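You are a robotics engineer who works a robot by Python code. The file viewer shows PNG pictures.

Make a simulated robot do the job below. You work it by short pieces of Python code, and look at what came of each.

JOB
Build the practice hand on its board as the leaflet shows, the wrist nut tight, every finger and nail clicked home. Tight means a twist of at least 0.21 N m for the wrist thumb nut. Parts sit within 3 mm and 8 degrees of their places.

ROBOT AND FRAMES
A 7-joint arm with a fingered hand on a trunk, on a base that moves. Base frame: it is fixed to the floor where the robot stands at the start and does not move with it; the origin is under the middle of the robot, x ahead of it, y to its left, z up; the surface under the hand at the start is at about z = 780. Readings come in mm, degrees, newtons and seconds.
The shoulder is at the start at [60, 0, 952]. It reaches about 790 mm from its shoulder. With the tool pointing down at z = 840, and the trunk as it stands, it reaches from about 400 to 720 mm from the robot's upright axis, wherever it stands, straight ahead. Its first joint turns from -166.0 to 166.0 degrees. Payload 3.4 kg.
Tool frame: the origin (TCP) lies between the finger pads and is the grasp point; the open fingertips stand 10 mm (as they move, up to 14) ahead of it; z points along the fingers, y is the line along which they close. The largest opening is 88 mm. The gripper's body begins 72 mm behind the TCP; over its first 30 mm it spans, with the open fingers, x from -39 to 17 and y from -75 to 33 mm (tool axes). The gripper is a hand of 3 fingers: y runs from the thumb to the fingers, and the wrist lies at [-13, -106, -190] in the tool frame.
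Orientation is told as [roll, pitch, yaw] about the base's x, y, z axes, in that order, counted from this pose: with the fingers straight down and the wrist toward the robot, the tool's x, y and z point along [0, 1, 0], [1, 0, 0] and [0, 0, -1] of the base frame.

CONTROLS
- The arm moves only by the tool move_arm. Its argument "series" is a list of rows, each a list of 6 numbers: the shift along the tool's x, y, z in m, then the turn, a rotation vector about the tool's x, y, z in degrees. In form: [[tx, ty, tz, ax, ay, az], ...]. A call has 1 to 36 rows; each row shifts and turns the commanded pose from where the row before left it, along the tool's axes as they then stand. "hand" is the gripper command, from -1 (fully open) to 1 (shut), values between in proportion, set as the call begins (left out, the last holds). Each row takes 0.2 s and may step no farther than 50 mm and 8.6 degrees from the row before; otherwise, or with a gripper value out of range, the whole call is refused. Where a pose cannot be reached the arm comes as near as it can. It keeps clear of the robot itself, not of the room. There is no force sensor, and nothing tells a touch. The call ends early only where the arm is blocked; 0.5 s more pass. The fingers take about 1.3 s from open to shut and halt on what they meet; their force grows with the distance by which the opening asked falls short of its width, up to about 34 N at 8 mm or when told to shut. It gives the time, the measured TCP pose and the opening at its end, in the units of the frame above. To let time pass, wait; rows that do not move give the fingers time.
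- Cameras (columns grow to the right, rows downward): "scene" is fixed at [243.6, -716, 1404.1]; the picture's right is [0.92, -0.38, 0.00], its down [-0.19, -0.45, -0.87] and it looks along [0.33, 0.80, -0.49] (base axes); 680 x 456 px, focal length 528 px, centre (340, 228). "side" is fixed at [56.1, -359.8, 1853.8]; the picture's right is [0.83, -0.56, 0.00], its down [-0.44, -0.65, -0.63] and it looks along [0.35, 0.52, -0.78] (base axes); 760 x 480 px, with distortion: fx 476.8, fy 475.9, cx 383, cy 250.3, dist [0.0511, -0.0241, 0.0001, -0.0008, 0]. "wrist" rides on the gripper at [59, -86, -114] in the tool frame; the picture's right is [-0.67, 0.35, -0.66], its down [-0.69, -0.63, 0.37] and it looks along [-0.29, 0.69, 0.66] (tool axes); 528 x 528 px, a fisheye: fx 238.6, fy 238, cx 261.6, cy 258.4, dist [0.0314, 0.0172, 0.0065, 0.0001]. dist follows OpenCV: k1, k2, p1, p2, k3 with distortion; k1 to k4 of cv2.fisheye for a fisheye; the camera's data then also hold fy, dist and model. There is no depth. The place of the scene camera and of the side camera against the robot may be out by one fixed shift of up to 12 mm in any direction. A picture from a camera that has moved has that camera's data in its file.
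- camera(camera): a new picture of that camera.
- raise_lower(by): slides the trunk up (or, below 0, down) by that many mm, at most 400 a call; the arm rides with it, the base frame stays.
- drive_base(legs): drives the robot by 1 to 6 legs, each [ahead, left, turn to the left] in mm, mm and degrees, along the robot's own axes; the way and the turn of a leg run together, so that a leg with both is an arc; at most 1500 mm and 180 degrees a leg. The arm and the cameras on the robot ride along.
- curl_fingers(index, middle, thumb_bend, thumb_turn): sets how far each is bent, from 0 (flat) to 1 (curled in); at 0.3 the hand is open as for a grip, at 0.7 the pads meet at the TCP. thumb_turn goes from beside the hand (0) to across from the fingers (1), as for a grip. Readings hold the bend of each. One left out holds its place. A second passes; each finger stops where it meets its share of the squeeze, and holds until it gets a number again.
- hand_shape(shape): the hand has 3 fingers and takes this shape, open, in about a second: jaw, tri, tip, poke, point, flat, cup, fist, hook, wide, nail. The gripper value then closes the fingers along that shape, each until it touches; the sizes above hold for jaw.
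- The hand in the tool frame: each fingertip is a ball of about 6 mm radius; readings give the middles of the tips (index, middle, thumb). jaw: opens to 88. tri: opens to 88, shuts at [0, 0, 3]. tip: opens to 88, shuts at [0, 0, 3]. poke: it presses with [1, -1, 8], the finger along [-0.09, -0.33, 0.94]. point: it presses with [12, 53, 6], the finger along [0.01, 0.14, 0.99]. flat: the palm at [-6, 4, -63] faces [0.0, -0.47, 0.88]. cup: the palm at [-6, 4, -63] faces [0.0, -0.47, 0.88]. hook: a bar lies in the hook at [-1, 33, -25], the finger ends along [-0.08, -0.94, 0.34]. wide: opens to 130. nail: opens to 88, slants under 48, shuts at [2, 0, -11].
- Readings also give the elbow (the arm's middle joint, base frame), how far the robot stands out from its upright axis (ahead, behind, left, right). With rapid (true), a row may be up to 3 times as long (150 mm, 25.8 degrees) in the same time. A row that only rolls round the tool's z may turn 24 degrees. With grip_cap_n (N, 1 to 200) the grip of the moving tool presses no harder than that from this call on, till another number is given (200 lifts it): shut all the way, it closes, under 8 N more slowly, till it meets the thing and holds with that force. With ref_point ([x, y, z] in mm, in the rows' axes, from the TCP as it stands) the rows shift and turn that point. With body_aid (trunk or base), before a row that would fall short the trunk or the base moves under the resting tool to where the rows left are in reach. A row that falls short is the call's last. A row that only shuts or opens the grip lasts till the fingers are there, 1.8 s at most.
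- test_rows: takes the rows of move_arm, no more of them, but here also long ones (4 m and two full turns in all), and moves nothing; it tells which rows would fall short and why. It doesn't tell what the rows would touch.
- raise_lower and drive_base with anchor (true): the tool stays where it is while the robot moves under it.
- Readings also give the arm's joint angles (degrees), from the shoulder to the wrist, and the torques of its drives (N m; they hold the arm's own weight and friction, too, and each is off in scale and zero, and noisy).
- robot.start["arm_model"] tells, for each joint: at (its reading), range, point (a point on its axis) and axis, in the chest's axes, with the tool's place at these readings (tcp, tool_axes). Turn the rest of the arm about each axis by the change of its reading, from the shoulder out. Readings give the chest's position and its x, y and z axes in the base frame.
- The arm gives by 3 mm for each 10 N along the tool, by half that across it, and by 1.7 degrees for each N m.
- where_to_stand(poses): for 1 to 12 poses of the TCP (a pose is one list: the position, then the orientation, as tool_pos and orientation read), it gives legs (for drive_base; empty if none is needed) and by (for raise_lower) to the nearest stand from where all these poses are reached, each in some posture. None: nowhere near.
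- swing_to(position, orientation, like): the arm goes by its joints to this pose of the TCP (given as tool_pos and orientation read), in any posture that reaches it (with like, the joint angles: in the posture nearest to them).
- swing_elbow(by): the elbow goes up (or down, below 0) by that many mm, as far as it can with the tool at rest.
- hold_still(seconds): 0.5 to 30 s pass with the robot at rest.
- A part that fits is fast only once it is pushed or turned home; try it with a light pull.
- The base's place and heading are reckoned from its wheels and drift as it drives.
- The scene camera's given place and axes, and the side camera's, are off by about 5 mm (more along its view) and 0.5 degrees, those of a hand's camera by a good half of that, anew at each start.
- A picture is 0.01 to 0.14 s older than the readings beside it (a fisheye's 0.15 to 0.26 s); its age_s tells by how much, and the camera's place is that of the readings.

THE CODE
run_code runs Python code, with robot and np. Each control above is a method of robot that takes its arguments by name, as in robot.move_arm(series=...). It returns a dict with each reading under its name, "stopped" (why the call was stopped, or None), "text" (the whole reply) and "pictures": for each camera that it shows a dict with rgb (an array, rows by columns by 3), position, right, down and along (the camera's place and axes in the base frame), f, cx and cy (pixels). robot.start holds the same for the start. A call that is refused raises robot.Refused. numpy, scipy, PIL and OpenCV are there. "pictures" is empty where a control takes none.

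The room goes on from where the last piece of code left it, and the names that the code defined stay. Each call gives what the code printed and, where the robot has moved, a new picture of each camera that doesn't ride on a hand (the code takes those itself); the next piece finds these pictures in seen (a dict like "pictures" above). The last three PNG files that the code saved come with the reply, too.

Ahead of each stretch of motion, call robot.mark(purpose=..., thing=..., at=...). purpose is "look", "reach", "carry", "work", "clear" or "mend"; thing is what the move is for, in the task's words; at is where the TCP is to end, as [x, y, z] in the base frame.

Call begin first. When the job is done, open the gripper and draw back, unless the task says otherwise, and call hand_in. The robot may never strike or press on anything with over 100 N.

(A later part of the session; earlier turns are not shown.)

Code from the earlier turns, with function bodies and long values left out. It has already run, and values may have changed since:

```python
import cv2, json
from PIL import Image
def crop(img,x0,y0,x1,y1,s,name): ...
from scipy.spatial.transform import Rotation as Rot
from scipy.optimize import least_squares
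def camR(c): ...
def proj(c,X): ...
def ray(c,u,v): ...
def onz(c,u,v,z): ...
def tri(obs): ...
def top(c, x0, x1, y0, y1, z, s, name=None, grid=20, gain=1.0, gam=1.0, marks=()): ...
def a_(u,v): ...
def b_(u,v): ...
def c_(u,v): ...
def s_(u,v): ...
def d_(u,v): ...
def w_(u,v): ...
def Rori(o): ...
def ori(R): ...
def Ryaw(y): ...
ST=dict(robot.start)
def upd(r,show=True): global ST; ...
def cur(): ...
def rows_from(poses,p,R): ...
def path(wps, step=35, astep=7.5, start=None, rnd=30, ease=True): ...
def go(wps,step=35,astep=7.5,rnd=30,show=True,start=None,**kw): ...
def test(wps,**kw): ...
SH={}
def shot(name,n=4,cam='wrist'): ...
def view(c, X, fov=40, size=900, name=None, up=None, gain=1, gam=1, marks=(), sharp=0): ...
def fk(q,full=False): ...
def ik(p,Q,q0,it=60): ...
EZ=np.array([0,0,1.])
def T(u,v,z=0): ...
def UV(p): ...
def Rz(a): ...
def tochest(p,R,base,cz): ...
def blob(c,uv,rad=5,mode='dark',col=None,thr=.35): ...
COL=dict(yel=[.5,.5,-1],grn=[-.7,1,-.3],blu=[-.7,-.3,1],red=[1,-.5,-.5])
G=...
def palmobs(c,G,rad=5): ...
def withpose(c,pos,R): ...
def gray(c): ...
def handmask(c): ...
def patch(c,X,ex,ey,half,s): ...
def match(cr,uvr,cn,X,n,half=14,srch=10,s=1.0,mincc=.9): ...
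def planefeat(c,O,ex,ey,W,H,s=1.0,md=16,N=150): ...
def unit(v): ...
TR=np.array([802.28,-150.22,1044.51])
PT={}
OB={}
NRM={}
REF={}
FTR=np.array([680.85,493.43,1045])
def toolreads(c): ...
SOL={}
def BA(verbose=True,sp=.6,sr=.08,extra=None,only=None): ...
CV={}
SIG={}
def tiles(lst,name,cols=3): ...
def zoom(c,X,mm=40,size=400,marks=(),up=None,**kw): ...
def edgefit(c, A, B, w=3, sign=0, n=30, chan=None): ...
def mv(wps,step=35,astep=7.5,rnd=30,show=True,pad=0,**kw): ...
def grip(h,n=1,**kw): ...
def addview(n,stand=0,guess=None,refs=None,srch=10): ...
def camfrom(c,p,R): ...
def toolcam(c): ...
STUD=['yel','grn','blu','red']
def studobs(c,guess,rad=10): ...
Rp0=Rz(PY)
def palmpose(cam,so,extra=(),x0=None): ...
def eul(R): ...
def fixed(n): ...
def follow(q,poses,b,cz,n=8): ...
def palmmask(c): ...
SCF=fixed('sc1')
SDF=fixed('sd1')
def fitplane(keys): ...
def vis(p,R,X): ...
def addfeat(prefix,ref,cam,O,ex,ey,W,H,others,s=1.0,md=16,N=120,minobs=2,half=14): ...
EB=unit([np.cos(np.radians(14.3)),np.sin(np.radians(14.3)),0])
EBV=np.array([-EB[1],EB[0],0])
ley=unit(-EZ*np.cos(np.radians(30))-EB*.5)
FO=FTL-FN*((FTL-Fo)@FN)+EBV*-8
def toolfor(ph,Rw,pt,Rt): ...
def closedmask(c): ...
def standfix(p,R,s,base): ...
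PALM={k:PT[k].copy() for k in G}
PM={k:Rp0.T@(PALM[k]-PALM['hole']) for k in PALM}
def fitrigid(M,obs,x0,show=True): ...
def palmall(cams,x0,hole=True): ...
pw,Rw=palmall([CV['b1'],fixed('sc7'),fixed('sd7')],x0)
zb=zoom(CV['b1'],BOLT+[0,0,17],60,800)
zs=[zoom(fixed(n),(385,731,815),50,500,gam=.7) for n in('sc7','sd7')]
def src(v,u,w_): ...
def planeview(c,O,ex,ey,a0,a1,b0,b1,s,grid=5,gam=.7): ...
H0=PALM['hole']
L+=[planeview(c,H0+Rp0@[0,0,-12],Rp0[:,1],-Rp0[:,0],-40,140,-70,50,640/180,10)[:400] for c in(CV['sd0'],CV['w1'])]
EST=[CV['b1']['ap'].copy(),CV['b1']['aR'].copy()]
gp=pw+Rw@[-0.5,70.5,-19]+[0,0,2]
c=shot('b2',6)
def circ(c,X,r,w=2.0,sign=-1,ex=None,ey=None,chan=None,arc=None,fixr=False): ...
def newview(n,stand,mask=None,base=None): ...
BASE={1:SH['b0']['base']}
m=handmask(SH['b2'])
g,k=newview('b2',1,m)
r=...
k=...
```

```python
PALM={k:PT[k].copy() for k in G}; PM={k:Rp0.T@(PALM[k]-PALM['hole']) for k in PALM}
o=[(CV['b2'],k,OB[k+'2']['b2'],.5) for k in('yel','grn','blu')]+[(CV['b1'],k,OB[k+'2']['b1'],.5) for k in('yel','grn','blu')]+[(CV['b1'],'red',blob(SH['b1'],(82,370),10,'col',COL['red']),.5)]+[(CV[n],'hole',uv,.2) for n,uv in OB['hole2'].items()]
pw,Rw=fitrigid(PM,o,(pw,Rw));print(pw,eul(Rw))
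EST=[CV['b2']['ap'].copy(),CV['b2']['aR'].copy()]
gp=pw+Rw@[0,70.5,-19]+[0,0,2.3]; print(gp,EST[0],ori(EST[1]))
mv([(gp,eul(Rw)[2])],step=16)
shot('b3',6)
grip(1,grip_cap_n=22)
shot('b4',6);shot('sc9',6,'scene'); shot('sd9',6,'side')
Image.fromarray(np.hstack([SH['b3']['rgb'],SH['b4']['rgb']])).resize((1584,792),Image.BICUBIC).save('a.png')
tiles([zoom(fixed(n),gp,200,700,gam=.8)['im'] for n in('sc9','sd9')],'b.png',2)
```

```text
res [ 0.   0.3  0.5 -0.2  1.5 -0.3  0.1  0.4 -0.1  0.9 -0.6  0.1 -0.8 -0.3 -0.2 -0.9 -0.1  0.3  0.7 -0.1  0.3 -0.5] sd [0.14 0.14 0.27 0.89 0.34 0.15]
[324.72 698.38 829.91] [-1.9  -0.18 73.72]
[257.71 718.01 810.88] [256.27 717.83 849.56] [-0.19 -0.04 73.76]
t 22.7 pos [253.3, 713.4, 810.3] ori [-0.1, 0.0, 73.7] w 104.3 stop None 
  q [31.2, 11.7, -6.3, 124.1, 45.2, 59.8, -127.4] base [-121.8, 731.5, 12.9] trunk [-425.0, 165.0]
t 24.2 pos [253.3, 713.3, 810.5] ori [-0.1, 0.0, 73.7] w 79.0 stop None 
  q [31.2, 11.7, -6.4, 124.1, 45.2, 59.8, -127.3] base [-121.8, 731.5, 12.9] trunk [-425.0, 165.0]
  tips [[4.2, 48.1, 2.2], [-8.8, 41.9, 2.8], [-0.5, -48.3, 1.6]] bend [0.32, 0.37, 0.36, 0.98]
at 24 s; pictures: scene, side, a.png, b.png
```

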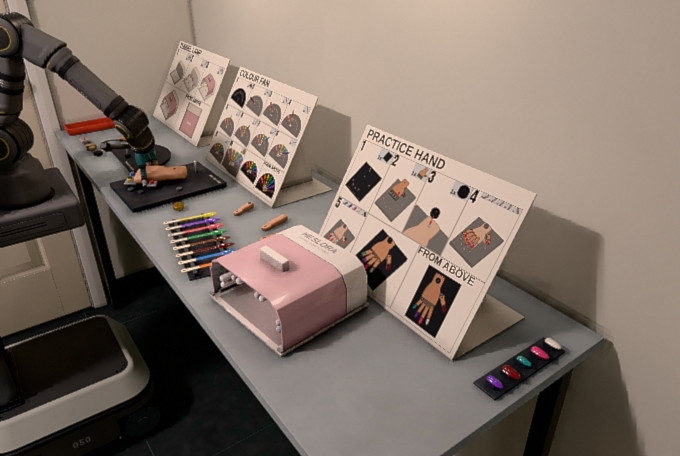

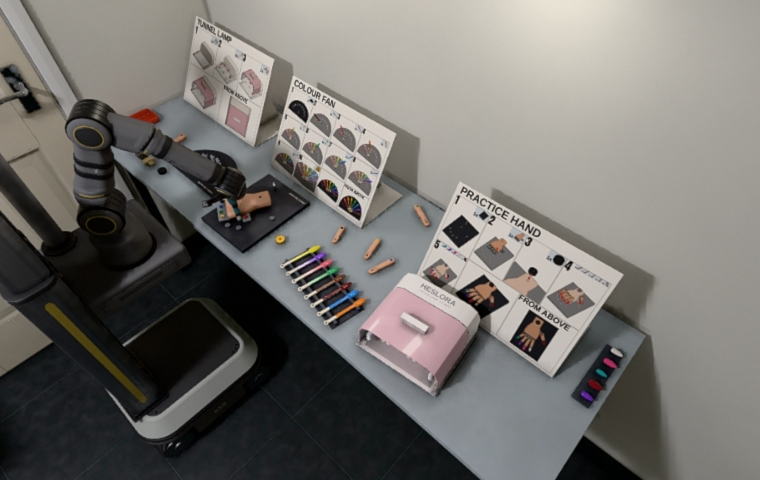

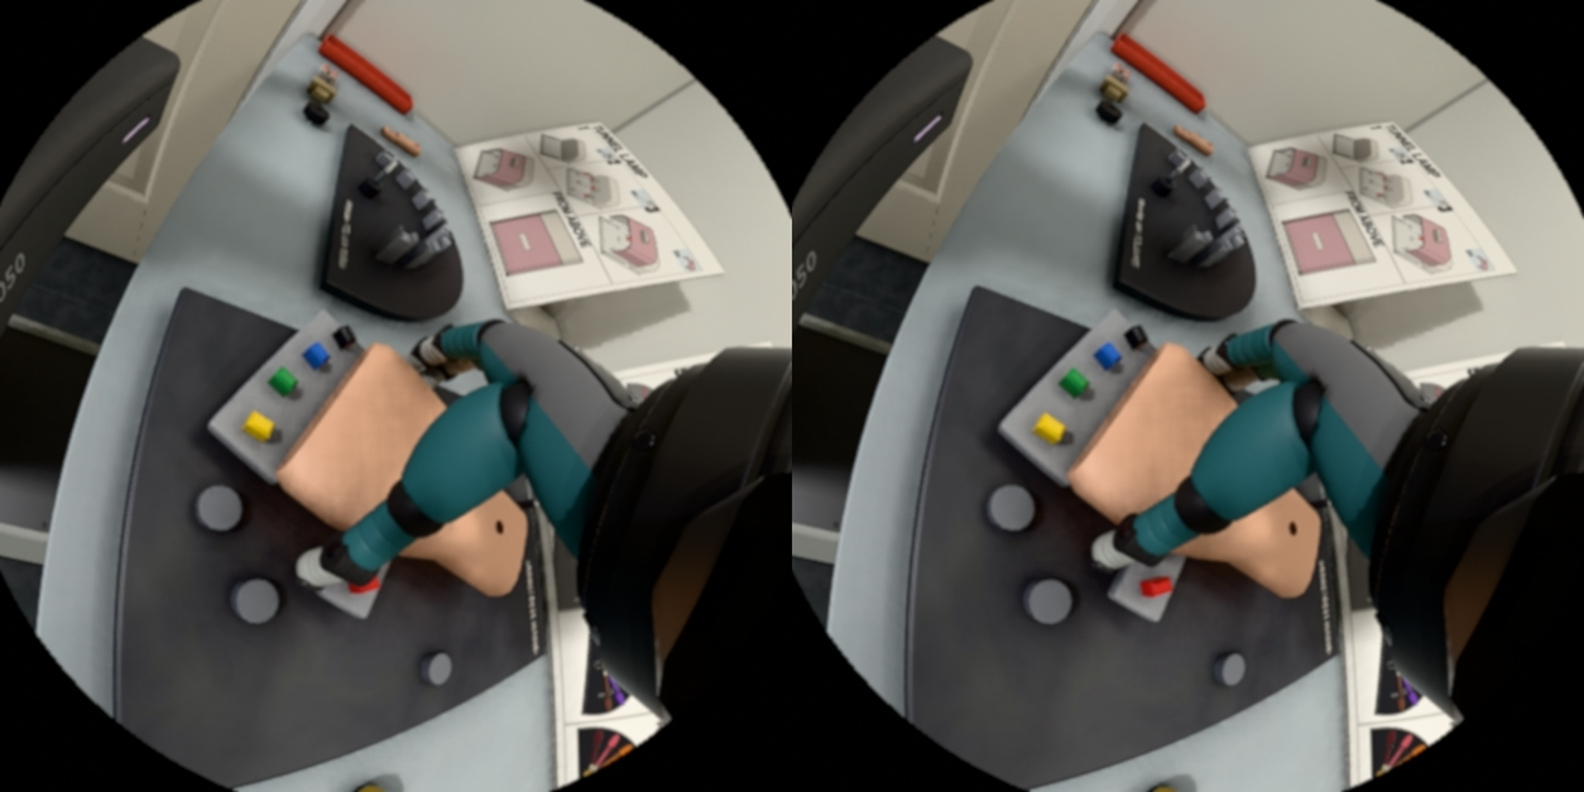

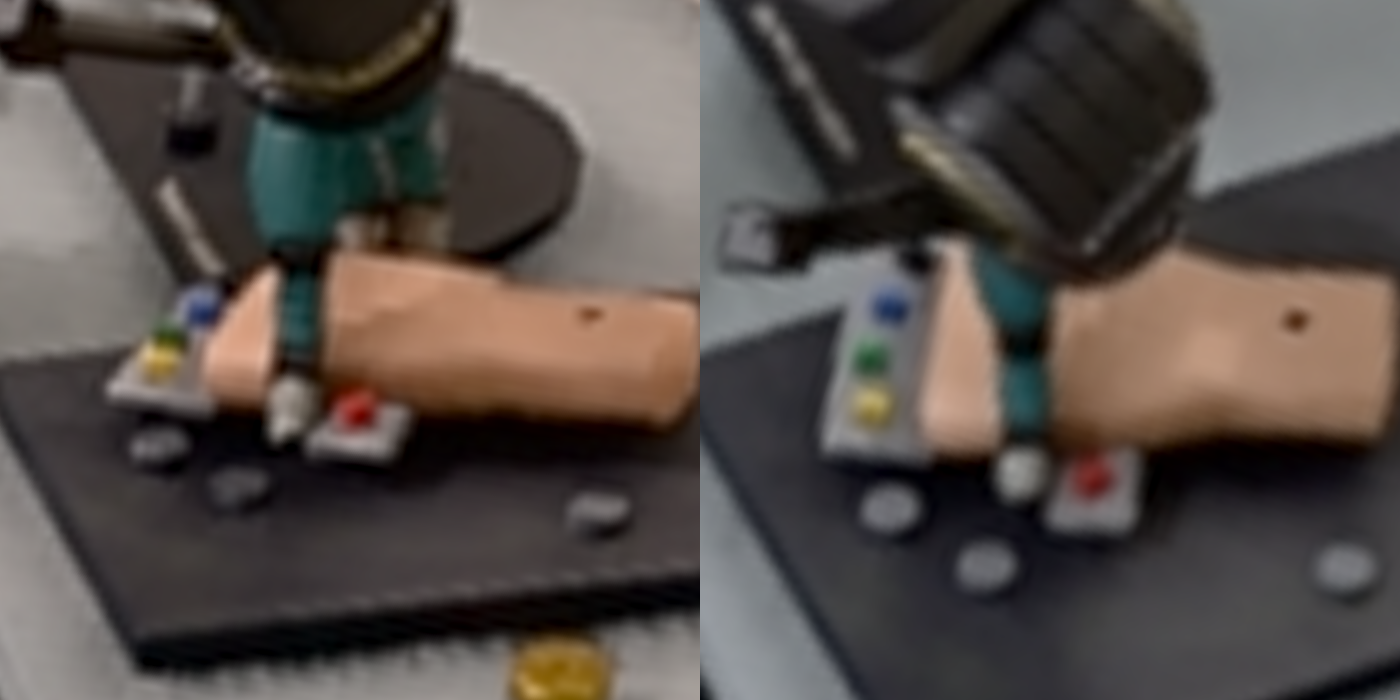

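```python
m=handmask(SH['b2']);cv2.fillPoly(m,[np.array([(195,400),(205,350),(262,315),(280,375),(240,395)])],0);cv2.fillPoly(m,[np.array([(262,240),(295,208),(330,208),(330,260),(275,265)])],0)
MWIDE=m
def addpads(n,g,ks):
    for k in ks:
        X,r,e=circ(g,PT[k],8);print(n,k,X-PT[k],round(r,2),round(e,2))
        if e<.2 and abs(r-7.9)<.5: OB[k][n]=tuple(proj(g,X));SIG[k]=.4
for n in('b3','b4'):
    g,k=newview(n,1,m);print(k);addpads(n,g,('p3','p4','pad'))
    if n=='b3':
        X,r,e=circ(g,pw,3.2,sign=1);print(X,r,e);OB['hole2'][n]=tuple(proj(g,X))
BA(False);print(SOL['ex'],SOL[('s',1)],[(k,PT[k]) for k in('hole2','bolt','pad','p3','p4')])
# board edges in several views at trial heights
BC=dict(c1=np.array([154,747.]),c2=np.array([203,564.]),c3=np.array([453,628.]),c4=np.array([405,812.]))
def bedge(c,a,b,t0,t1,z,w=4):
    A=np.r_[BC[a]+(BC[b]-BC[a])*t0,z];B=np.r_[BC[a]+(BC[b]-BC[a])*t1,z]; A,B,an,e=edgefit(c,A,B,w); 
    nn=EB if (a,b) in(('c1','c2'),('c4','c3')) else EBV
    return round(float((A+B)/2@nn),2),round(an,2),round(e,2)
for z in(790,793,796):
    print(z,'far',[bedge(c,'c4','c3',t0,t1,z) for c,t0,t1 in[(CV['b1'],.1,.85),(fixed('sc6'),.15,.9),(fixed('sd6'),.3,.9)]])
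    print(z,'left',[bedge(c,'c1','c4',t0,t1,z) for c,t0,t1 in[(CV['b1'],.7,.95),(CV['b0'],.03,.2),(CV['b3'],.03,.2),(fixed('sc6'),.1,.8),(fixed('sd6'),.1,.8)]])
    print(z,'right',[bedge(c,'c2','c3',t0,t1,z) for c,t0,t1 in[(CV['b0'],.05,.7),(CV['b2'],.15,.9),(CV['b3'],.3,.9)]])
```

```text
36
b3 p3 [ 0.89 -0.64  0.  ] 7.79 0.04
b3 p4 [ 0.61 -0.37  0.  ] 7.78 0.06
b3 pad [-0.41 -0.14  0.  ] 7.85 0.08
[323.52 697.33 829.91] 2.99043141031998 0.07665818797490198
36
b4 p3 [ 1.01 -0.58  0.  ] 7.87 0.05
b4 p4 [ 0.99 -0.53  0.  ] 7.86 0.04
b4 pad [ 0.94 -0.57  0.  ] 7.93 0.08
[ 0.29 -2.45 -1.84  0.06 -0.15  0.11] [3.28 4.28 0.01] [('hole2', array([324.71, 698.27, 830.01])), ('bolt', array([385.33, 730.98, 830.7 ])), ('pad', array([323.86, 626.93, 801.82])), ('p3', array([203.96, 672.56, 801.95])), ('p4', array([226.45, 645.67, 801.91]))]
790 far [(595.77, -75.15, 0.08), (595.76, -75.2, 0.16), (595.57, -75.01, 0.16)]
790 left [(688.25, 13.9, 1.07), (688.9, 16.5, 0.37), (685.31, 15.23, 1.35), (687.16, 14.38, 1.28), (687.06, 14.37, 0.94)]
790 right [(497.01, 14.77, 0.03), (496.28, 14.87, 0.04), (496.05, 14.85, 0.04)]
793 far [(593.48, -75.17, 0.09), (593.27, -75.11, 0.17), (593.87, -74.95, 0.18)]
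793 left [(689.67, 13.47, 0.14), (689.52, 14.29, 0.07), (688.99, 14.18, 0.17), (688.28, 14.92, 1.02), (689.13, 14.07, 0.45)]
793 right [(497.24, 14.77, 0.05), (497.86, 14.86, 0.03), (498.06, 14.86, 0.03)]
796 far [(591.19, -75.16, 0.11), (590.98, -75.27, 0.15), (592.06, -75.0, 0.16)]
796 left [(689.71, 15.55, 0.35), (689.26, 14.38, 0.07), (689.08, 14.52, 0.01), (687.14, 14.45, 0.55), (688.09, 13.48, 0.86)]
796 right [(497.46, 14.74, 0.05), (499.3, 14.74, 0.07), (499.74, 14.54, 0.04)]
at 24 s; pictures: none, as the robot has not moved
```

```python
ZB=792.0; BH=14.85; EB=np.array([np.cos(np.radians(BH)),np.sin(np.radians(BH)),0]);EBV=np.array([-EB[1],EB[0],0])
def sample(c,Pp,chan=(1/3,1/3,1/3)):
    uv=proj(c,Pp).astype(np.float32).reshape(-1,Pp.shape[-2],2)
    return cv2.remap(c['rgb'].astype(np.float32)@np.array(chan,np.float32),uv[...,0],uv[...,1],cv2.INTER_CUBIC)
def boltside(c,B,zs,sign=1):
    a=unit(np.r_[(B-c['position'])[:2],0]);nn=np.array([-a[1],a[0],0]);o=np.arange(-6,6,.05);out=[]
    for z in zs:
        I=sample(c,(np.r_[B[:2],z]+o[:,None]*nn)[None])[0]; gg=np.gradient(cv2.GaussianBlur(I[None],(0,0),4)[0])*sign
        def pk(g): g=np.clip(g-.6*g.max(),0,None); return (g*o).sum()/g.sum()
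        l,r=pk(-gg*(o<0)),pk(gg*(o>0)); out.append((z,round((l+r)/2,2),round(r-l,2)))
    return nn,out
B=PT['bolt'].copy()
print(boltside(CV['b1'],B,[795,798,801,804,807]),boltside(CV['b1'],B,[820,824,828,830],-1))
print(boltside(CV['b2'],B,[807,809,811,813]))
c=CV['b1'];a=unit(np.r_[(B-c['position'])[:2],0]);o=np.arange(-8,4,.05)
I=sample(c,(np.r_[B[:2],ZB]+o[:,None]*a)[None])[0];gg=-np.gradient(cv2.GaussianBlur(I[None],(0,0),4)[0]);gg=np.clip(gg-.6*gg.max(),0,None);print('foot near edge',(gg*o).sum()/gg.sum(),a)
I=sample(c,(np.r_[B[:2],830]+(o+6)[:,None]*a)[None])[0];gg=-np.gradient(cv2.GaussianBlur(I[None],(0,0),4)[0]);gg=np.clip(gg-.6*gg.max(),0,None);print('top far edge at 830',(gg*(o+6)).sum()/gg.sum(),c['position'])
for n in('sc6','sd6'): 
    print(n,boltside(fixed(n),B,[818,822,826],-1))
tiles([planeview(x,np.r_[B[:2],ZB],-boltside(x,B,[800])[0],EZ,-12,12,-6,46,14,2) for x in(CV['b1'],CV['b2'],fixed('sc7'),fixed('sd7'))],'a.png',4)
```

```text
(array([-0.54,  0.84,  0.  ]), [(795, np.float64(-0.06), np.float64(5.44)), (798, np.float64(-0.04), np.float64(5.49)), (801, np.float64(0.04), np.float64(5.52)), (804, np.float64(-0.03), np.float64(5.59)), (807, np.float64(-0.03), np.float64(5.74))]) (array([-0.54,  0.84,  0.  ]), [(820, np.float64(0.47), np.float64(2.75)), (824, np.float64(0.51), np.float64(2.71)), (828, np.float64(-0.32), np.float64(4.53)), (830, np.float64(-0.16), np.float64(4.69))])
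(array([-0.36,  0.93,  0.  ]), [(807, np.float64(1.19), np.float64(8.09)), (809, np.float64(1.34), np.float64(7.91)), (811, np.float64(0.41), np.float64(6.19)), (813, np.float64(0.17), np.float64(5.8))])
foot near edge -0.9377891042949386 [0.84 0.54 0.  ]
top far edge at 830 2.6438091104637214 [285.92 667.68 991.71]
sc6 (array([-0.99,  0.1 ,  0.  ]), [(818, np.float64(1.08), np.float64(5.25)), (822, np.float64(0.67), np.float64(5.61)), (826, np.float64(0.37), np.float64(5.83))])
sd6 (array([-0.96,  0.29,  0.  ]), [(818, np.float64(0.13), np.float64(5.13)), (822, np.float64(0.46), np.float64(6.27)), (826, np.float64(0.51), np.float64(6.17))])
at 24 s; pictures: a.png
```

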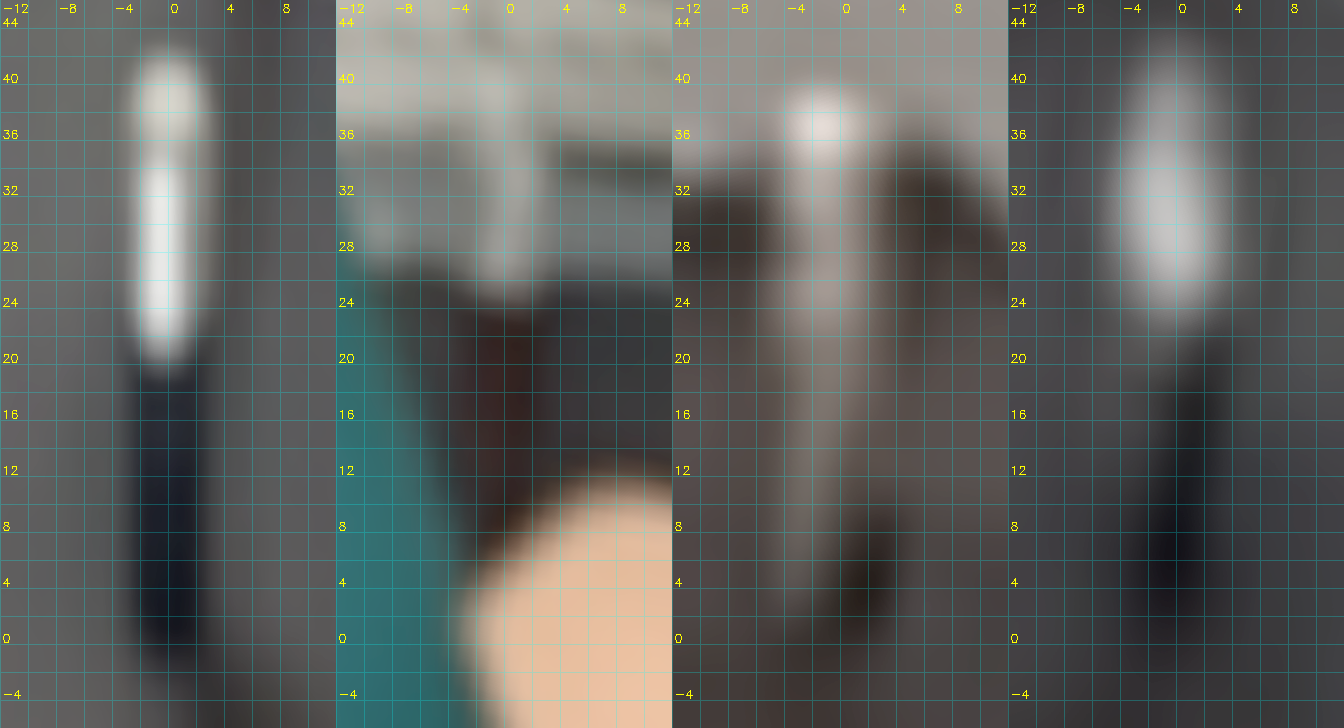

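```python
TX=np.array([425,665,793.])
L=[]
for n in('b1','b2','b3'):
    L.append(planeview(CV[n],TX,-EBV,EB,-50,50,-15,15,12,5,gam=1))
tiles(L,'a.png',1)
for n in('b1','b2','b3','sc0','sd0'):
    c=CV[n];o=np.arange(-10,10,.1);t=np.arange(-25,25,.5)
    I=sample(c,TX+o[None,:,None]*EB+t[:,None,None]*EBV).mean(0);I=np.clip(I-np.median(I)-.3*(I.max()-np.median(I)),0,None)
    d=TX-c['position'];print(n,(I*o).sum()/I.sum(),'slope',(d@EB)/-d[2])
```

```text
b1 1.6386843965323428 slope 0.6730968655075965
b2 3.5432536514985724 slope 1.4277802320211275
b3 4.517567815218752 slope 1.815732851408279
sc0 2.172564973432004 slope 0.8894326650216067
sd0 1.6720729750608812 slope 0.587071338058628
at 24 s; pictures: a.png
```

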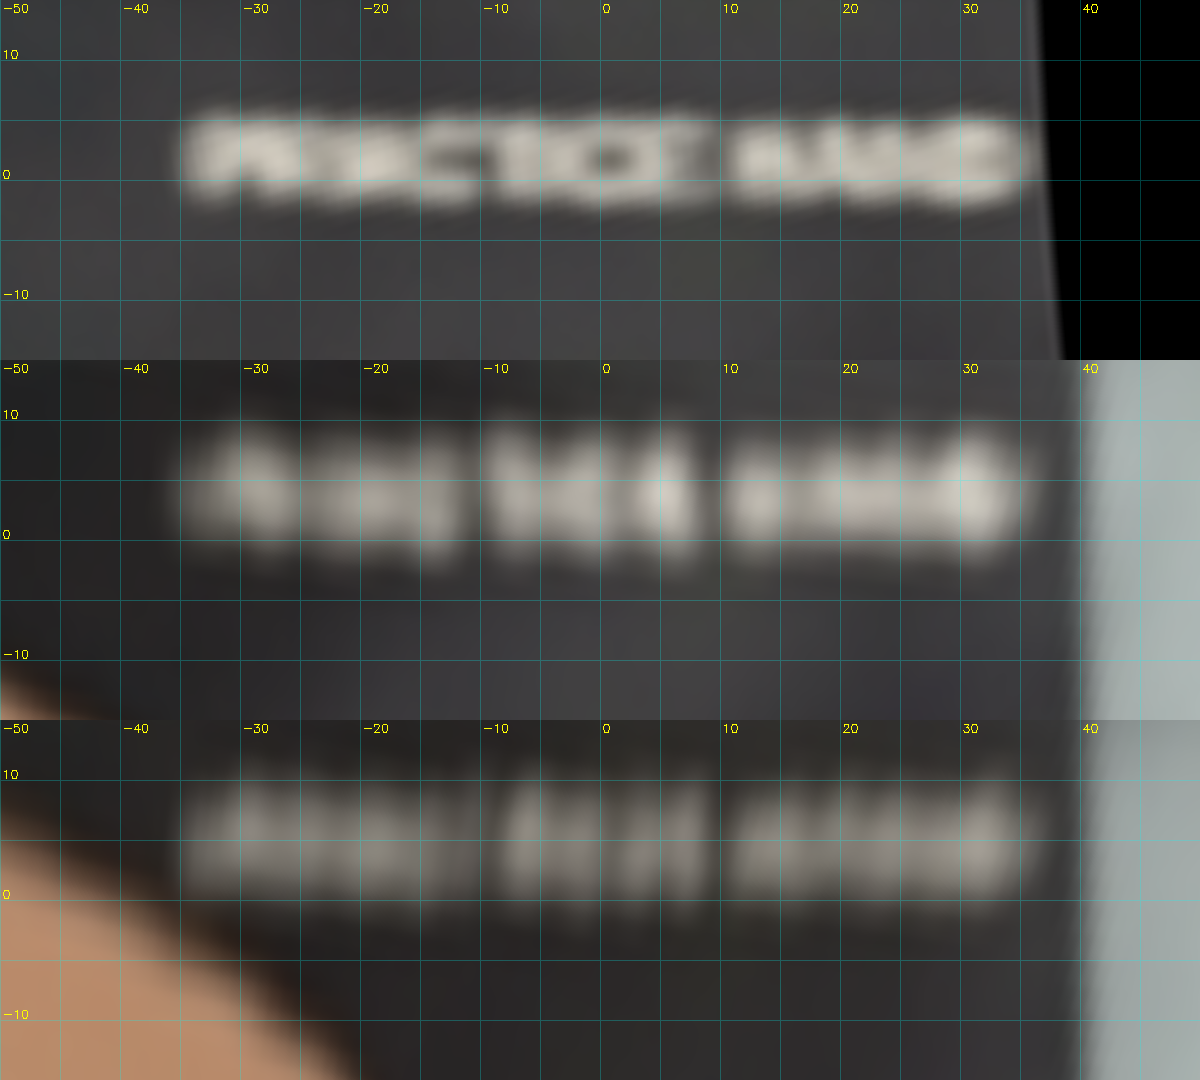

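```python
ZB=795.3; BOLT=np.array([385.0,730.8,830.5])
def holeobs(c,X,R):
    Xc,r,e=circ(c,X,3.1,sign=1,ex=R[:,0],ey=R[:,1]); return tuple(proj(c,Xc))
def palmfeat(c,p,R):
    o={k:blob(c,proj(c,p+R@PM[k]),12,'col',COL[k]) for k in STUD if k!='red'}
    o['red']=blob(c,proj(c,p+R@PM['red']),11,'col',COL['red'])
    o['hole']=holeobs(c,p,R); return o
o3=palmfeat(CV['b3'],pw,Rw)
PB={k:np.array(o3[k])-proj(CV['b3'],pw+Rw@PM[k]) for k in o3};PB['red']=np.zeros(2);print(PB)
def palmnow(c,x0,extra=()):
    for i in range(2):
        o=palmfeat(c,*x0); x0=fitrigid(PM,[(c,k,np.array(o[k])-PB[k],.6 if k=='red' else .2) for k in o]+list(extra),x0,i==1)
    return x0
def fixobs(names,p):
    return [(fixed(n),'hole',blob(SH[n],proj(fixed(n),p),2),.2) for n in names]
p4_,R4_=palmnow(CV['b4'],(pw,Rw),fixobs(('sc9','sd9'),pw));print(p4_,eul(R4_))
EST=[CV['b4']['ap'].copy(),CV['b4']['aR'].copy()]
pt=EST[1].T@(p4_-EST[0]);Rt=EST[1].T@R4_
tp,tR=toolfor(BOLT+[0,0,38],Rz(90+BH),pt,Rt);print(tp,ori(tR))
robot.mark(purpose='carry',thing='palm',at=[float(v) for v in tp-[0,0,48]])
mv([(np.r_[EST[0][:2],tp[2]+2],EST[1]),(tp,tR)],step=18,astep=5,rnd=12);print(ST['fingertips'])
c=shot('b5',4);shot('sc10',4,'scene'); shot('sd10',4,'side')
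Image.fromarray(c['rgb']).resize((1056,1056),Image.BICUBIC).save('a.png')
tiles([zoom(fixed(n),BOLT+[-30,0,10],160,700,gam=.8)['im'] for n in('sc10','sd10')],'b.png',2)
```

```text
{'yel': array([-0.21,  0.33]), 'grn': array([-0.39,  0.69]), 'blu': array([-1.34,  0.9 ]), 'red': array([0., 0.]), 'hole': array([-0.06,  0.08])}
res [-0.2  0.1 -0.1 -0.1  0.3  0.1  0.5 -0.4 -0.   0.  -1.3  0.3  0.3 -0.1] sd [0.09 0.16 0.19 0.42 0.28 0.13]
[324.37 697.54 830.02] [-1.55 -0.13 74.13]
[316.77 713.62 851.21] [  1.42   0.15 104.5 ]
t 26.8 pos [314.3, 709.3, 850.6] ori [1.6, 0.0, 104.1] w 84.4 stop None 
  q [28.5, 27.9, -2.5, 92.0, 31.2, 84.1, -131.5] base [-121.8, 731.5, 12.9] trunk [-425.0, 165.0]
[[4.2, 48.1, 2.2], [-10.3, 40.4, 4.1], [1.1, -47.8, 1.8]]
at 27 s; pictures: scene, side, a.png, b.png
```

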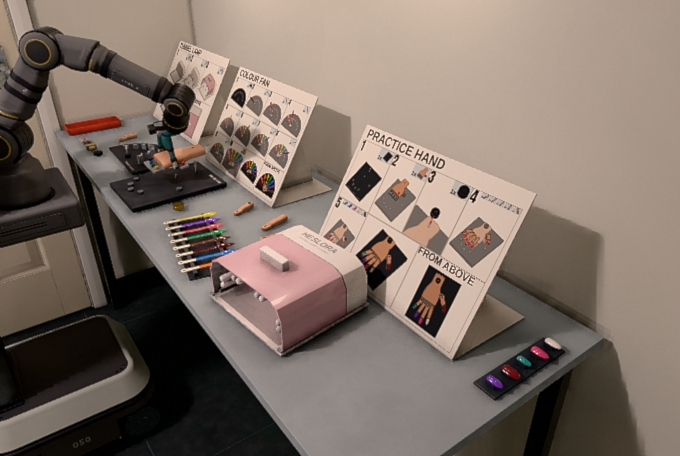

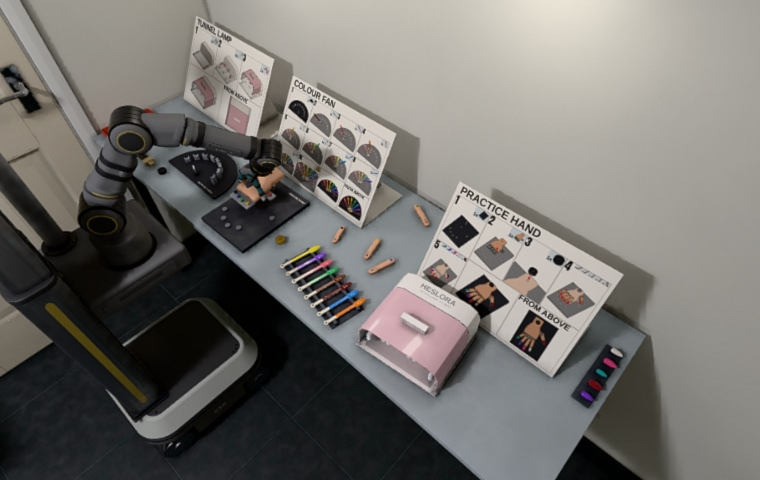

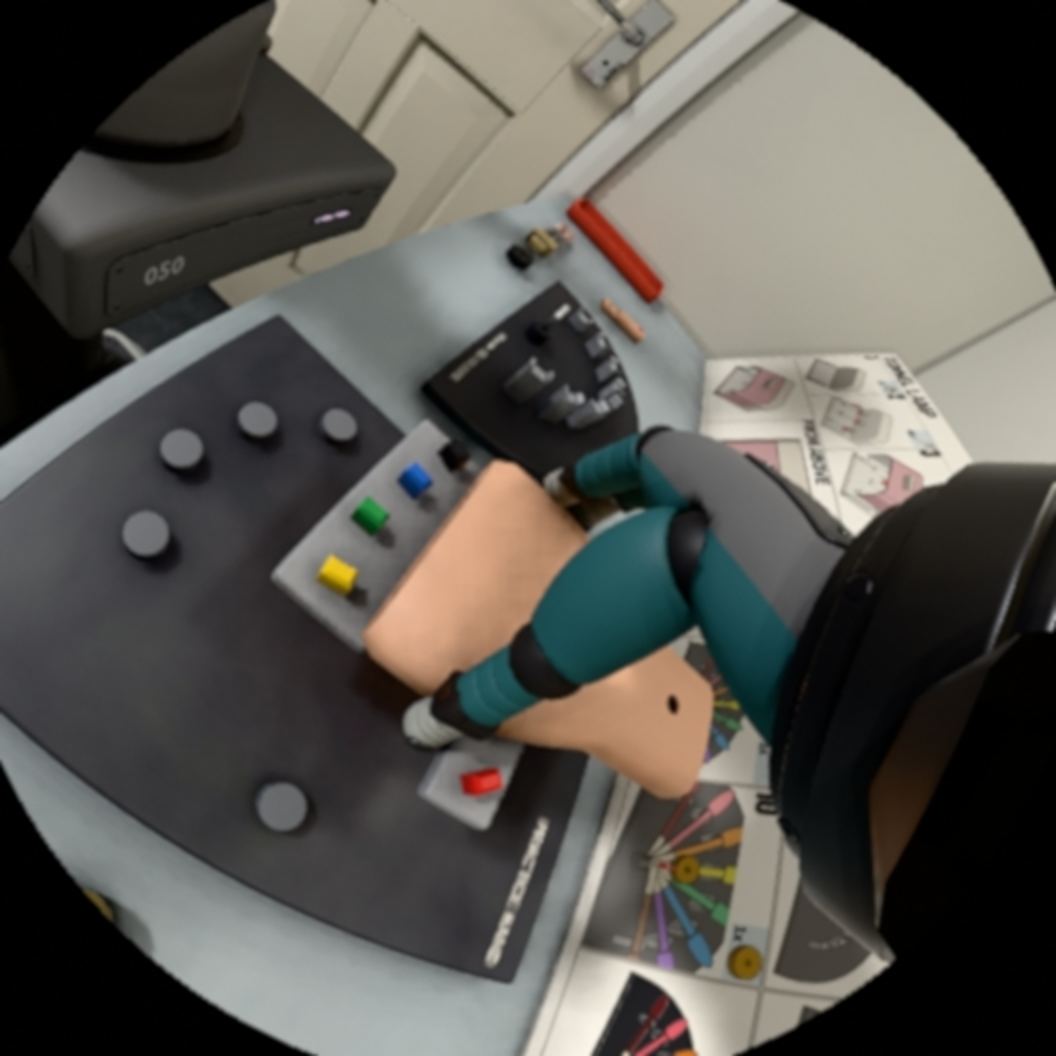

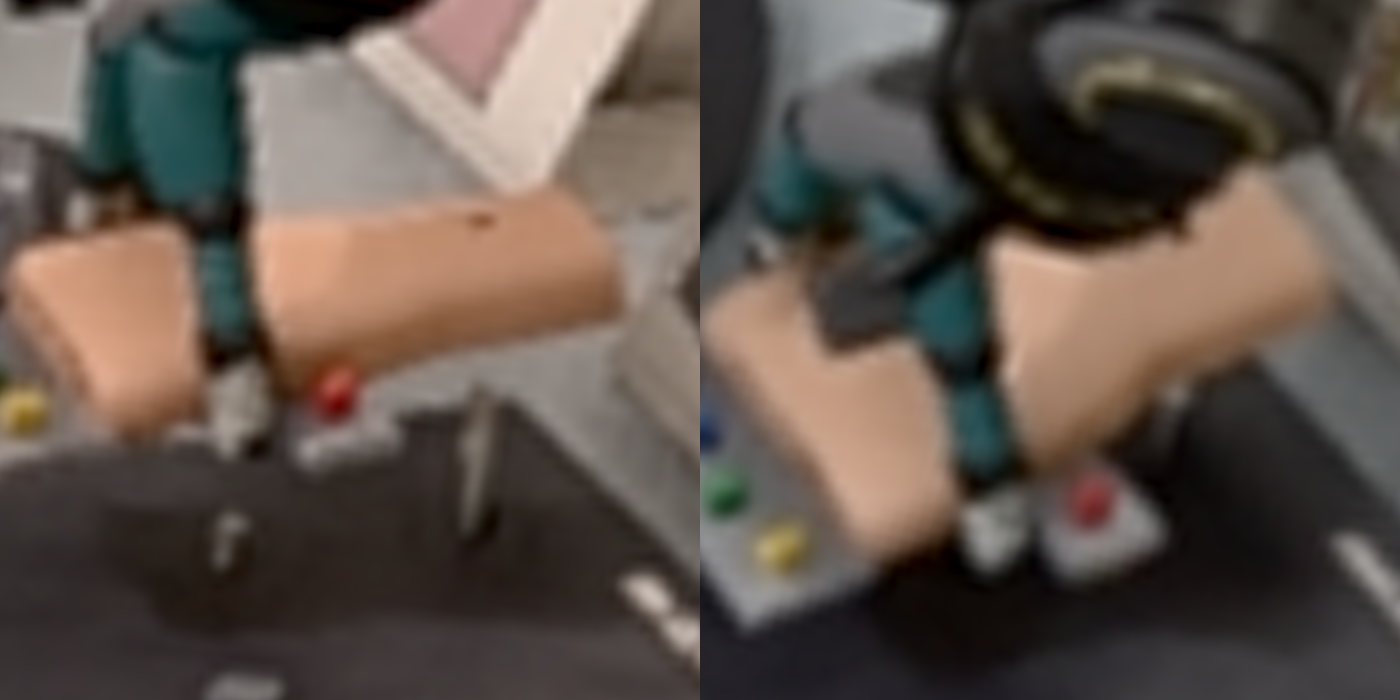

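```python
MP=MWIDE.copy();cv2.fillPoly(MP,[np.array([(130,288),(215,205),(290,225),(365,335),(360,400),(330,405),(240,420),(200,400)])],0)
g,k=newview('b5',1,MP);print(k);addpads('b5',g,('p1','p2','p3','p4','pad'))
print(addfeat('Fe','b5',g,FO,-EBV,ley,420,300,{'sc0':(SCF,1.5),'sd0':(SDF,1.5),'b0':(CV['b0'],1.0),'b1':(CV['b1'],1.0),'b2':(CV['b2'],1.0),'b3':(CV['b3'],1.0)}))
old={k:PT[k].copy() for k in('pad','p3','p4','bolt','hole2')}
BA(False);print(SOL['ex'],SOL[('s',1)],SOL['b5'],[(k,PT[k]-old[k]) for k in old])
print({k:PT[k] for k in('p1','p2','p3','p4','pad')})
BOLT=BOLT+np.mean([PT[k]-old[k] for k in('pad','bolt','hole2')],0)
cb=CV['b5'];x0=(cb['ap']+cb['aR']@pt,cb['aR']@Rt)
a=palmnow(cb,x0);print(a[0]-BOLT,eul(a[1]))
a=palmnow(cb,x0,fixobs(('sc10',),a[0]));print(a[0]-BOLT,eul(a[1]))
print(cb['ap'],ori(cb['aR']),tp)
```

```text
23
b5 p1 [ 1.86 -0.59  0.  ] 7.94 0.08
b5 p2 [ 1.9 -0.8  0. ] 8.01 0.08
b5 p3 [ 2.22 -0.89  0.  ] 7.9 0.05
b5 p4 [ 2.54 -0.85  0.  ] 7.82 0.05
b5 pad [ 3.03 -0.12  0.  ] 7.9 0.05
9
[ 0.19 -1.24 -2.71  0.02 -0.16  0.08] [ 3.36  3.98 -0.08] [-0.83  0.07 -0.35  0.05  0.07 -0.35] [('pad', array([1.11, 0.25, 0.57])), ('p3', array([0.71, 0.37, 0.46])), ('p4', array([0.81, 0.28, 0.41])), ('bolt', array([0.86, 0.41, 0.92])), ('hole2', array([0.86, 0.38, 0.83]))]
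{'p1': array([223.06, 739.28, 802.83]), 'p2': array([206.12, 706.72, 802.64]), 'p3': array([204.66, 672.94, 802.41]), 'p4': array([227.26, 645.95, 802.32]), 'pad': array([324.97, 627.18, 802.39])}
res [ 0.2  0.3 -0.5 -0.5  0.1  0.2  0.2 -0.7  0.   0.2] sd [0.08 0.17 0.21 0.51 0.22 0.14]
[-1.01 -1.69 40.53] [ -3.17  -1.36 103.44]
res [ 0.2  0.3 -0.5 -0.5  0.2  0.2  0.2 -0.7  0.2  0.3 -1.2  1.7] sd [0.08 0.18 0.22 0.51 0.22 0.14]
[-1.01 -1.71 40.59] [ -3.2   -1.37 103.43]
[317.28 713.2  850.87] [  1.67  -0.05 103.64] [316.77 713.62 851.21]
at 27 s; pictures: none, as the robot has not moved
```

```python
ZB+=0.6
def locate(n,stand,mask,pads=('p1','p2','p3','p4','pad'),g=None,show=True,extra=(),srch=10):
    # pose of one wrist view against the fixed map
    c=SH[n];c['mask']=mask;c['stand']=stand;c['base']=BASE[stand];gray(c)
    p0,R0_=standfix(*toolreads(c),stand,c['base']); p,R=(p0,R0_) if g is None else g
    for it in range(2):
        cc=camfrom(c,p,R);o=[]
        for key in REF:
            q=proj(cc,PT[key])
            if not(8<q[0]<520 and 8<q[1]<520) or not mask[int(q[1]),int(q[0])]: continue
            r=REF[key]; m=match(CV[r],OB[key][r],cc,PT[key],NRM[key],srch=srch if it==0 else 4,mincc=.9,s=1.5 if key[:2]=='Ft' else 1.)
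            if m:o.append((key,m,.25))
        for k in pads:
            q=proj(cc,PT[k])
            if not(15<q[0]<513 and 15<q[1]<513): continue
            X,r,e=circ(cc,PT[k],7.9,w=3 if it==0 else 1.5)
            if e<.15 and abs(r-7.9)<.35:o.append((k,tuple(proj(cc,X)),.2))
        o+=list(extra)
        X=np.array([PT[k] for k,_,_ in o]);U=np.array([u for _,u,_ in o]);S=np.array([s for _,_,s in o])[:,None]
        def f(x): return np.r_[((proj(camfrom(c,p0+x[:3],Rot.from_rotvec(np.radians(x[3:])).as_matrix()@R0_),X)-U)/S).ravel(),x[:3]/[3,3,1.5],x[3:]/.4]
        s=least_squares(f,np.r_[p-p0,Rot.from_matrix(R@R0_.T).as_rotvec(degrees=True)],loss='cauchy',f_scale=2);p=p0+s.x[:3];R=Rot.from_rotvec(np.radians(s.x[3:])).as_matrix()@R0_
    cc=camfrom(c,p,R);cc['ap']=p;cc['aR']=R;cc['obs']=o;CV[n]=cc
    e=np.linalg.norm(proj(cc,X)-U,axis=1)
    if show: print(n,'n',len(o),[k for k,_,_ in o if k in pads],'med %.2f'%np.median(e),'d',s.x,'sd',np.sqrt(np.diag(np.linalg.inv(s.jac.T@s.jac)))[:3],'\n  at',p,ori(R),'vs est',p-EST[0])
    EST[0]=p.copy();EST[1]=R.copy()
    return cc
EST=[cb['ap'].copy(),cb['aR'].copy()]
pt=EST[1].T@(a[0]-EST[0]);Rt=EST[1].T@a[1]
tp,tR=toolfor(BOLT+[0,0,27.5],Rz(90+BH),pt,Rt);print(tp,ori(tR))
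mv([(tp,tR)],step=8,astep=2);print(ST['fingertips'])
c=shot('b6',4);shot('sc11',4,'scene'); shot('sd11',4,'side')
cb=locate('b6',1,MP)
a=palmnow(cb,(cb['ap']+cb['aR']@pt,cb['aR']@Rt));print(a[0]-BOLT,eul(a[1]),'bottom',a[0]-24*a[1][:,2]-BOLT)
tiles([zoom(fixed(n),BOLT+[-30,0,0],160,700,gam=.8)['im'] for n in('sc11','sd11')],'b.png',2)
```

```text
[317.82 712.48 841.71] [  4.87   1.31 105.13]
t 27.8 pos [315.1, 708.3, 841.3] ori [4.5, 1.3, 106.1] w 78.2 stop None 
  q [27.2, 30.7, -2.5, 89.4, 28.6, 85.2, -130.1] base [-121.8, 731.5, 12.9] trunk [-425.0, 165.0]
[[4.2, 48.1, 2.2], [-9.6, 40.5, 2.8], [0.4, -48.1, 3.2]]
b6 n 34 ['p1', 'p2', 'p3', 'p4', 'pad'] med 0.13 d [ 0.97  0.32  0.65  0.16 -0.22 -0.18] sd [0.1  0.06 0.11] 
  at [319.14 711.95 841.95] [  4.26   1.19 105.81] vs est [ 1.32 -0.53  0.23]
res [-0.2  0.2 -0.2 -0.4  0.3  0.3  0.5 -0.6 -0.   0.1] sd [0.08 0.17 0.21 0.53 0.22 0.14]
[ 0.94  0.52 28.66] [ -0.56   0.08 105.72] bottom [1.18 0.55 4.66]
at 28 s; pictures: scene, side, b.png
```

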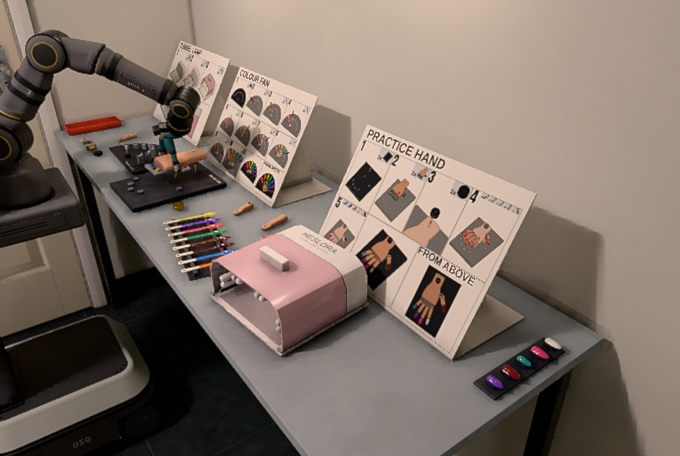

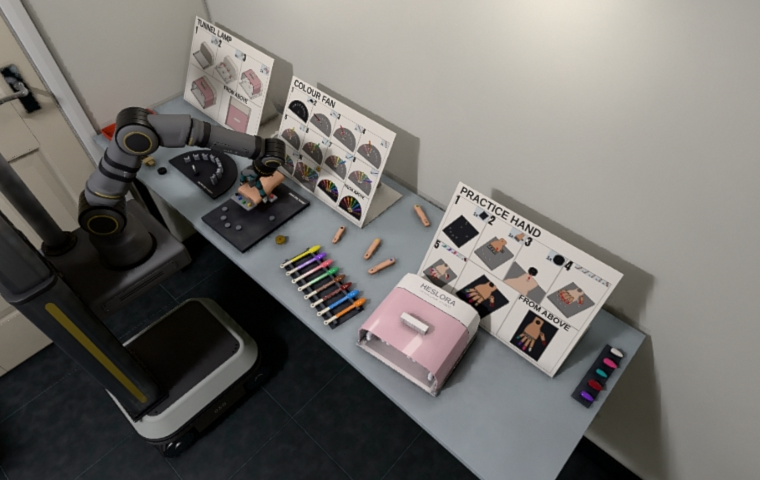

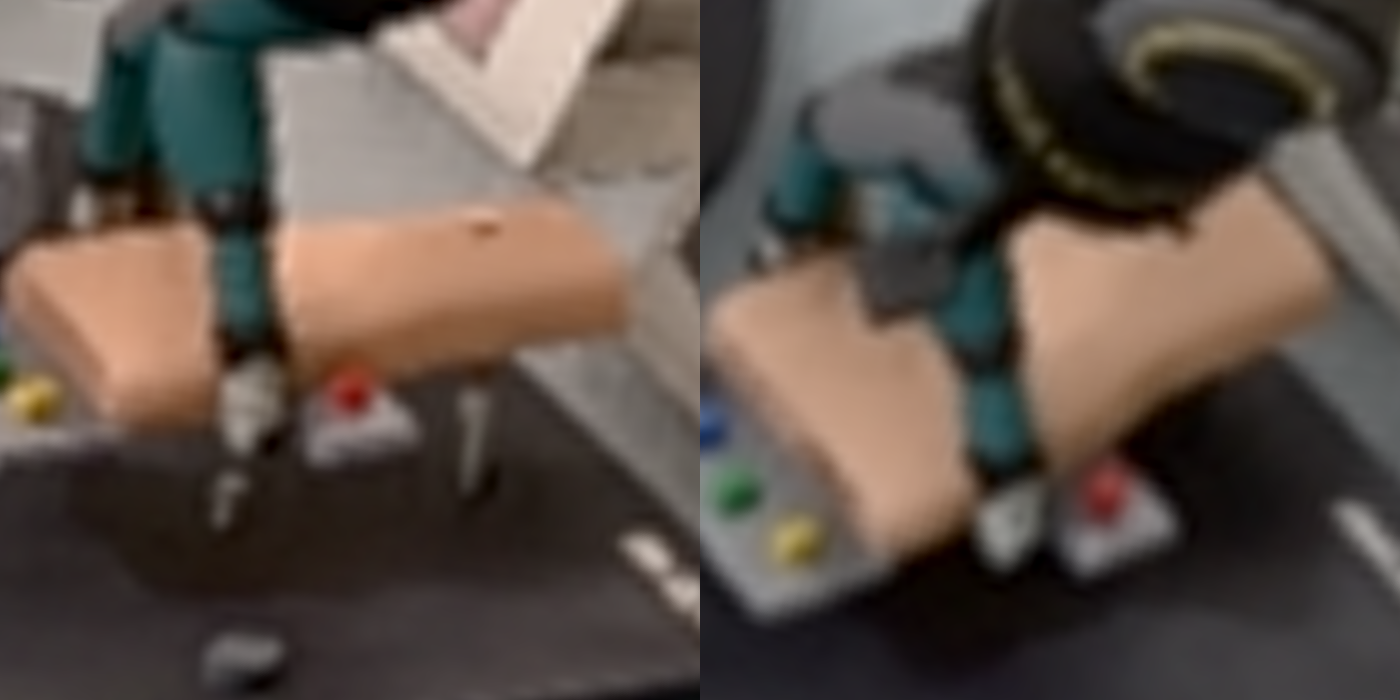

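```python
def palmstep(name,dz,step=6,off=(0,0)):
    global a,pt,Rt,cb
    pt=EST[1].T@(a[0]-EST[0]);Rt=EST[1].T@a[1]
    tp,tR=toolfor(BOLT+[off[0],off[1],dz],Rz(90+BH),pt,Rt)
    mv([(tp,tR)],step=step,astep=2);print(ST['fingertips'],ST['joint torques'])
    shot(name,4); cb=locate(name,1,MP)
    a=palmnow(cb,(cb['ap']+cb['aR']@pt,cb['aR']@Rt));print(a[0]-BOLT,eul(a[1]),'bottom',a[0]-24*a[1][:,2]-BOLT,'in tool',EST[1].T@(a[0]-EST[0])-pt)
palmstep('b7',25.5)
```

```text
t 28.5 pos [313.1, 707.8, 838.7] ori [5.3, 1.3, 105.0] w 78.2 stop None 
  q [27.0, 30.8, -2.7, 89.9, 28.7, 84.7, -129.1] base [-121.8, 731.5, 12.9] trunk [-425.0, 165.0]
[[4.2, 48.1, 2.2], [-9.6, 40.5, 2.8], [0.4, -48.1, 3.2]] [0.23, -8.07, 0.01, -4.99, 0.29, 0.27, -0.06]
b7 n 35 ['p1', 'p2', 'p3', 'p4', 'pad'] med 0.12 d [ 1.24  0.12  0.32 -0.06 -0.04  0.17] sd [0.1  0.06 0.11] 
  at [318.47 712.28 839.08] [  5.23   1.39 105.13] vs est [ 0.74 -0.16 -0.41]
res [ 0.1  0.1 -0.5 -0.3  0.4  0.2  0.3 -0.4 -0.   0.1] sd [0.08 0.16 0.21 0.49 0.21 0.13]
[ 0.77  0.22 24.59] [  0.43   0.43 105.1 ] bottom [ 0.64 -0.    0.59] in tool [-0.01  0.07 -0.01]
at 28 s; pictures: scene, side
```

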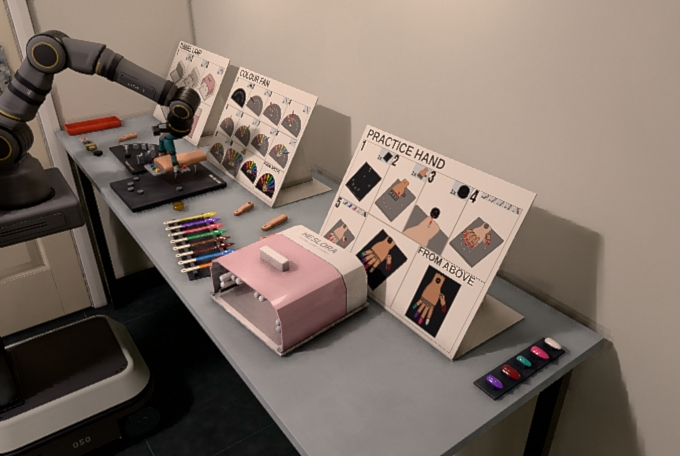

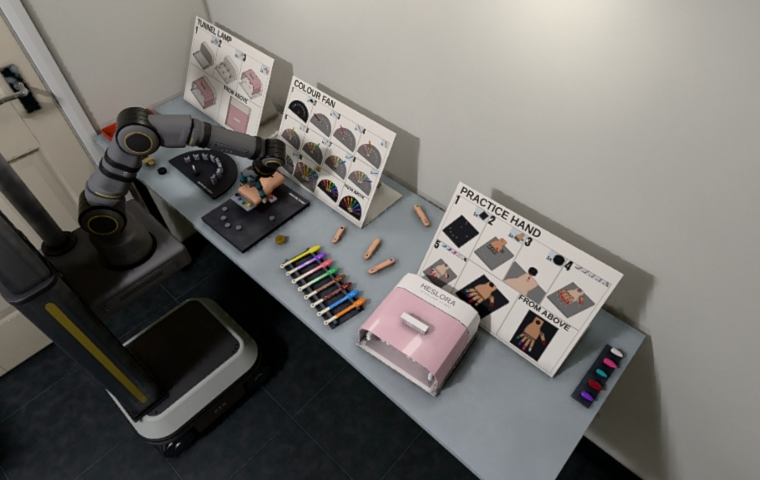

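```python
def palmshift(name,d,step=3):
    global a,pt,Rt,cb
    pt=EST[1].T@(a[0]-EST[0]);Rt=EST[1].T@a[1]
    mv([(EST[0]+d,EST[1])],step=step,astep=2);print(ST['fingertips'],ST['joint torques'])
    shot(name,4); cb=locate(name,1,MP)
    a=palmnow(cb,(cb['ap']+cb['aR']@pt,cb['aR']@Rt));print(a[0]-BOLT,eul(a[1]),'bottom',a[0]-24*a[1][:,2]-BOLT,'in tool',EST[1].T@(a[0]-EST[0])-pt)
palmshift('b8',np.array([-.55,0,-7]))
```

```text
t 29.9 pos [312.0, 710.0, 830.5] ori [5.3, 1.3, 105.1] w 79.3 stop None 
  q [27.1, 31.4, -2.6, 90.4, 28.8, 83.7, -129.6] base [-121.8, 731.5, 12.9] trunk [-425.0, 165.0]
[[4.3, 49.5, 1.8], [-8.6, 41.0, 3.8], [-0.8, -48.8, 2.6]] [0.16, -7.49, -0.02, -4.84, 0.26, 0.28, -0.06]
b8 n 31 ['p1', 'p2', 'p3', 'p4', 'pad'] med 0.11 d [ 1.32 -0.39  0.39 -0.   -0.01  0.06] sd [0.09 0.07 0.12] 
  at [317.57 712.77 831.57] [  5.28   1.35 105.04] vs est [-0.35  0.49 -0.5 ]
res [-0.   0.1 -0.3 -0.2  0.3  0.1  0.3 -0.3 -0.   0.1] sd [0.08 0.16 0.21 0.48 0.21 0.13]
[-0.11  0.61 17.07] [  0.44   0.48 105.01] bottom [-0.23  0.37 -6.93] in tool [ 0.02  0.02 -0.03]
at 30 s; pictures: scene, side
```

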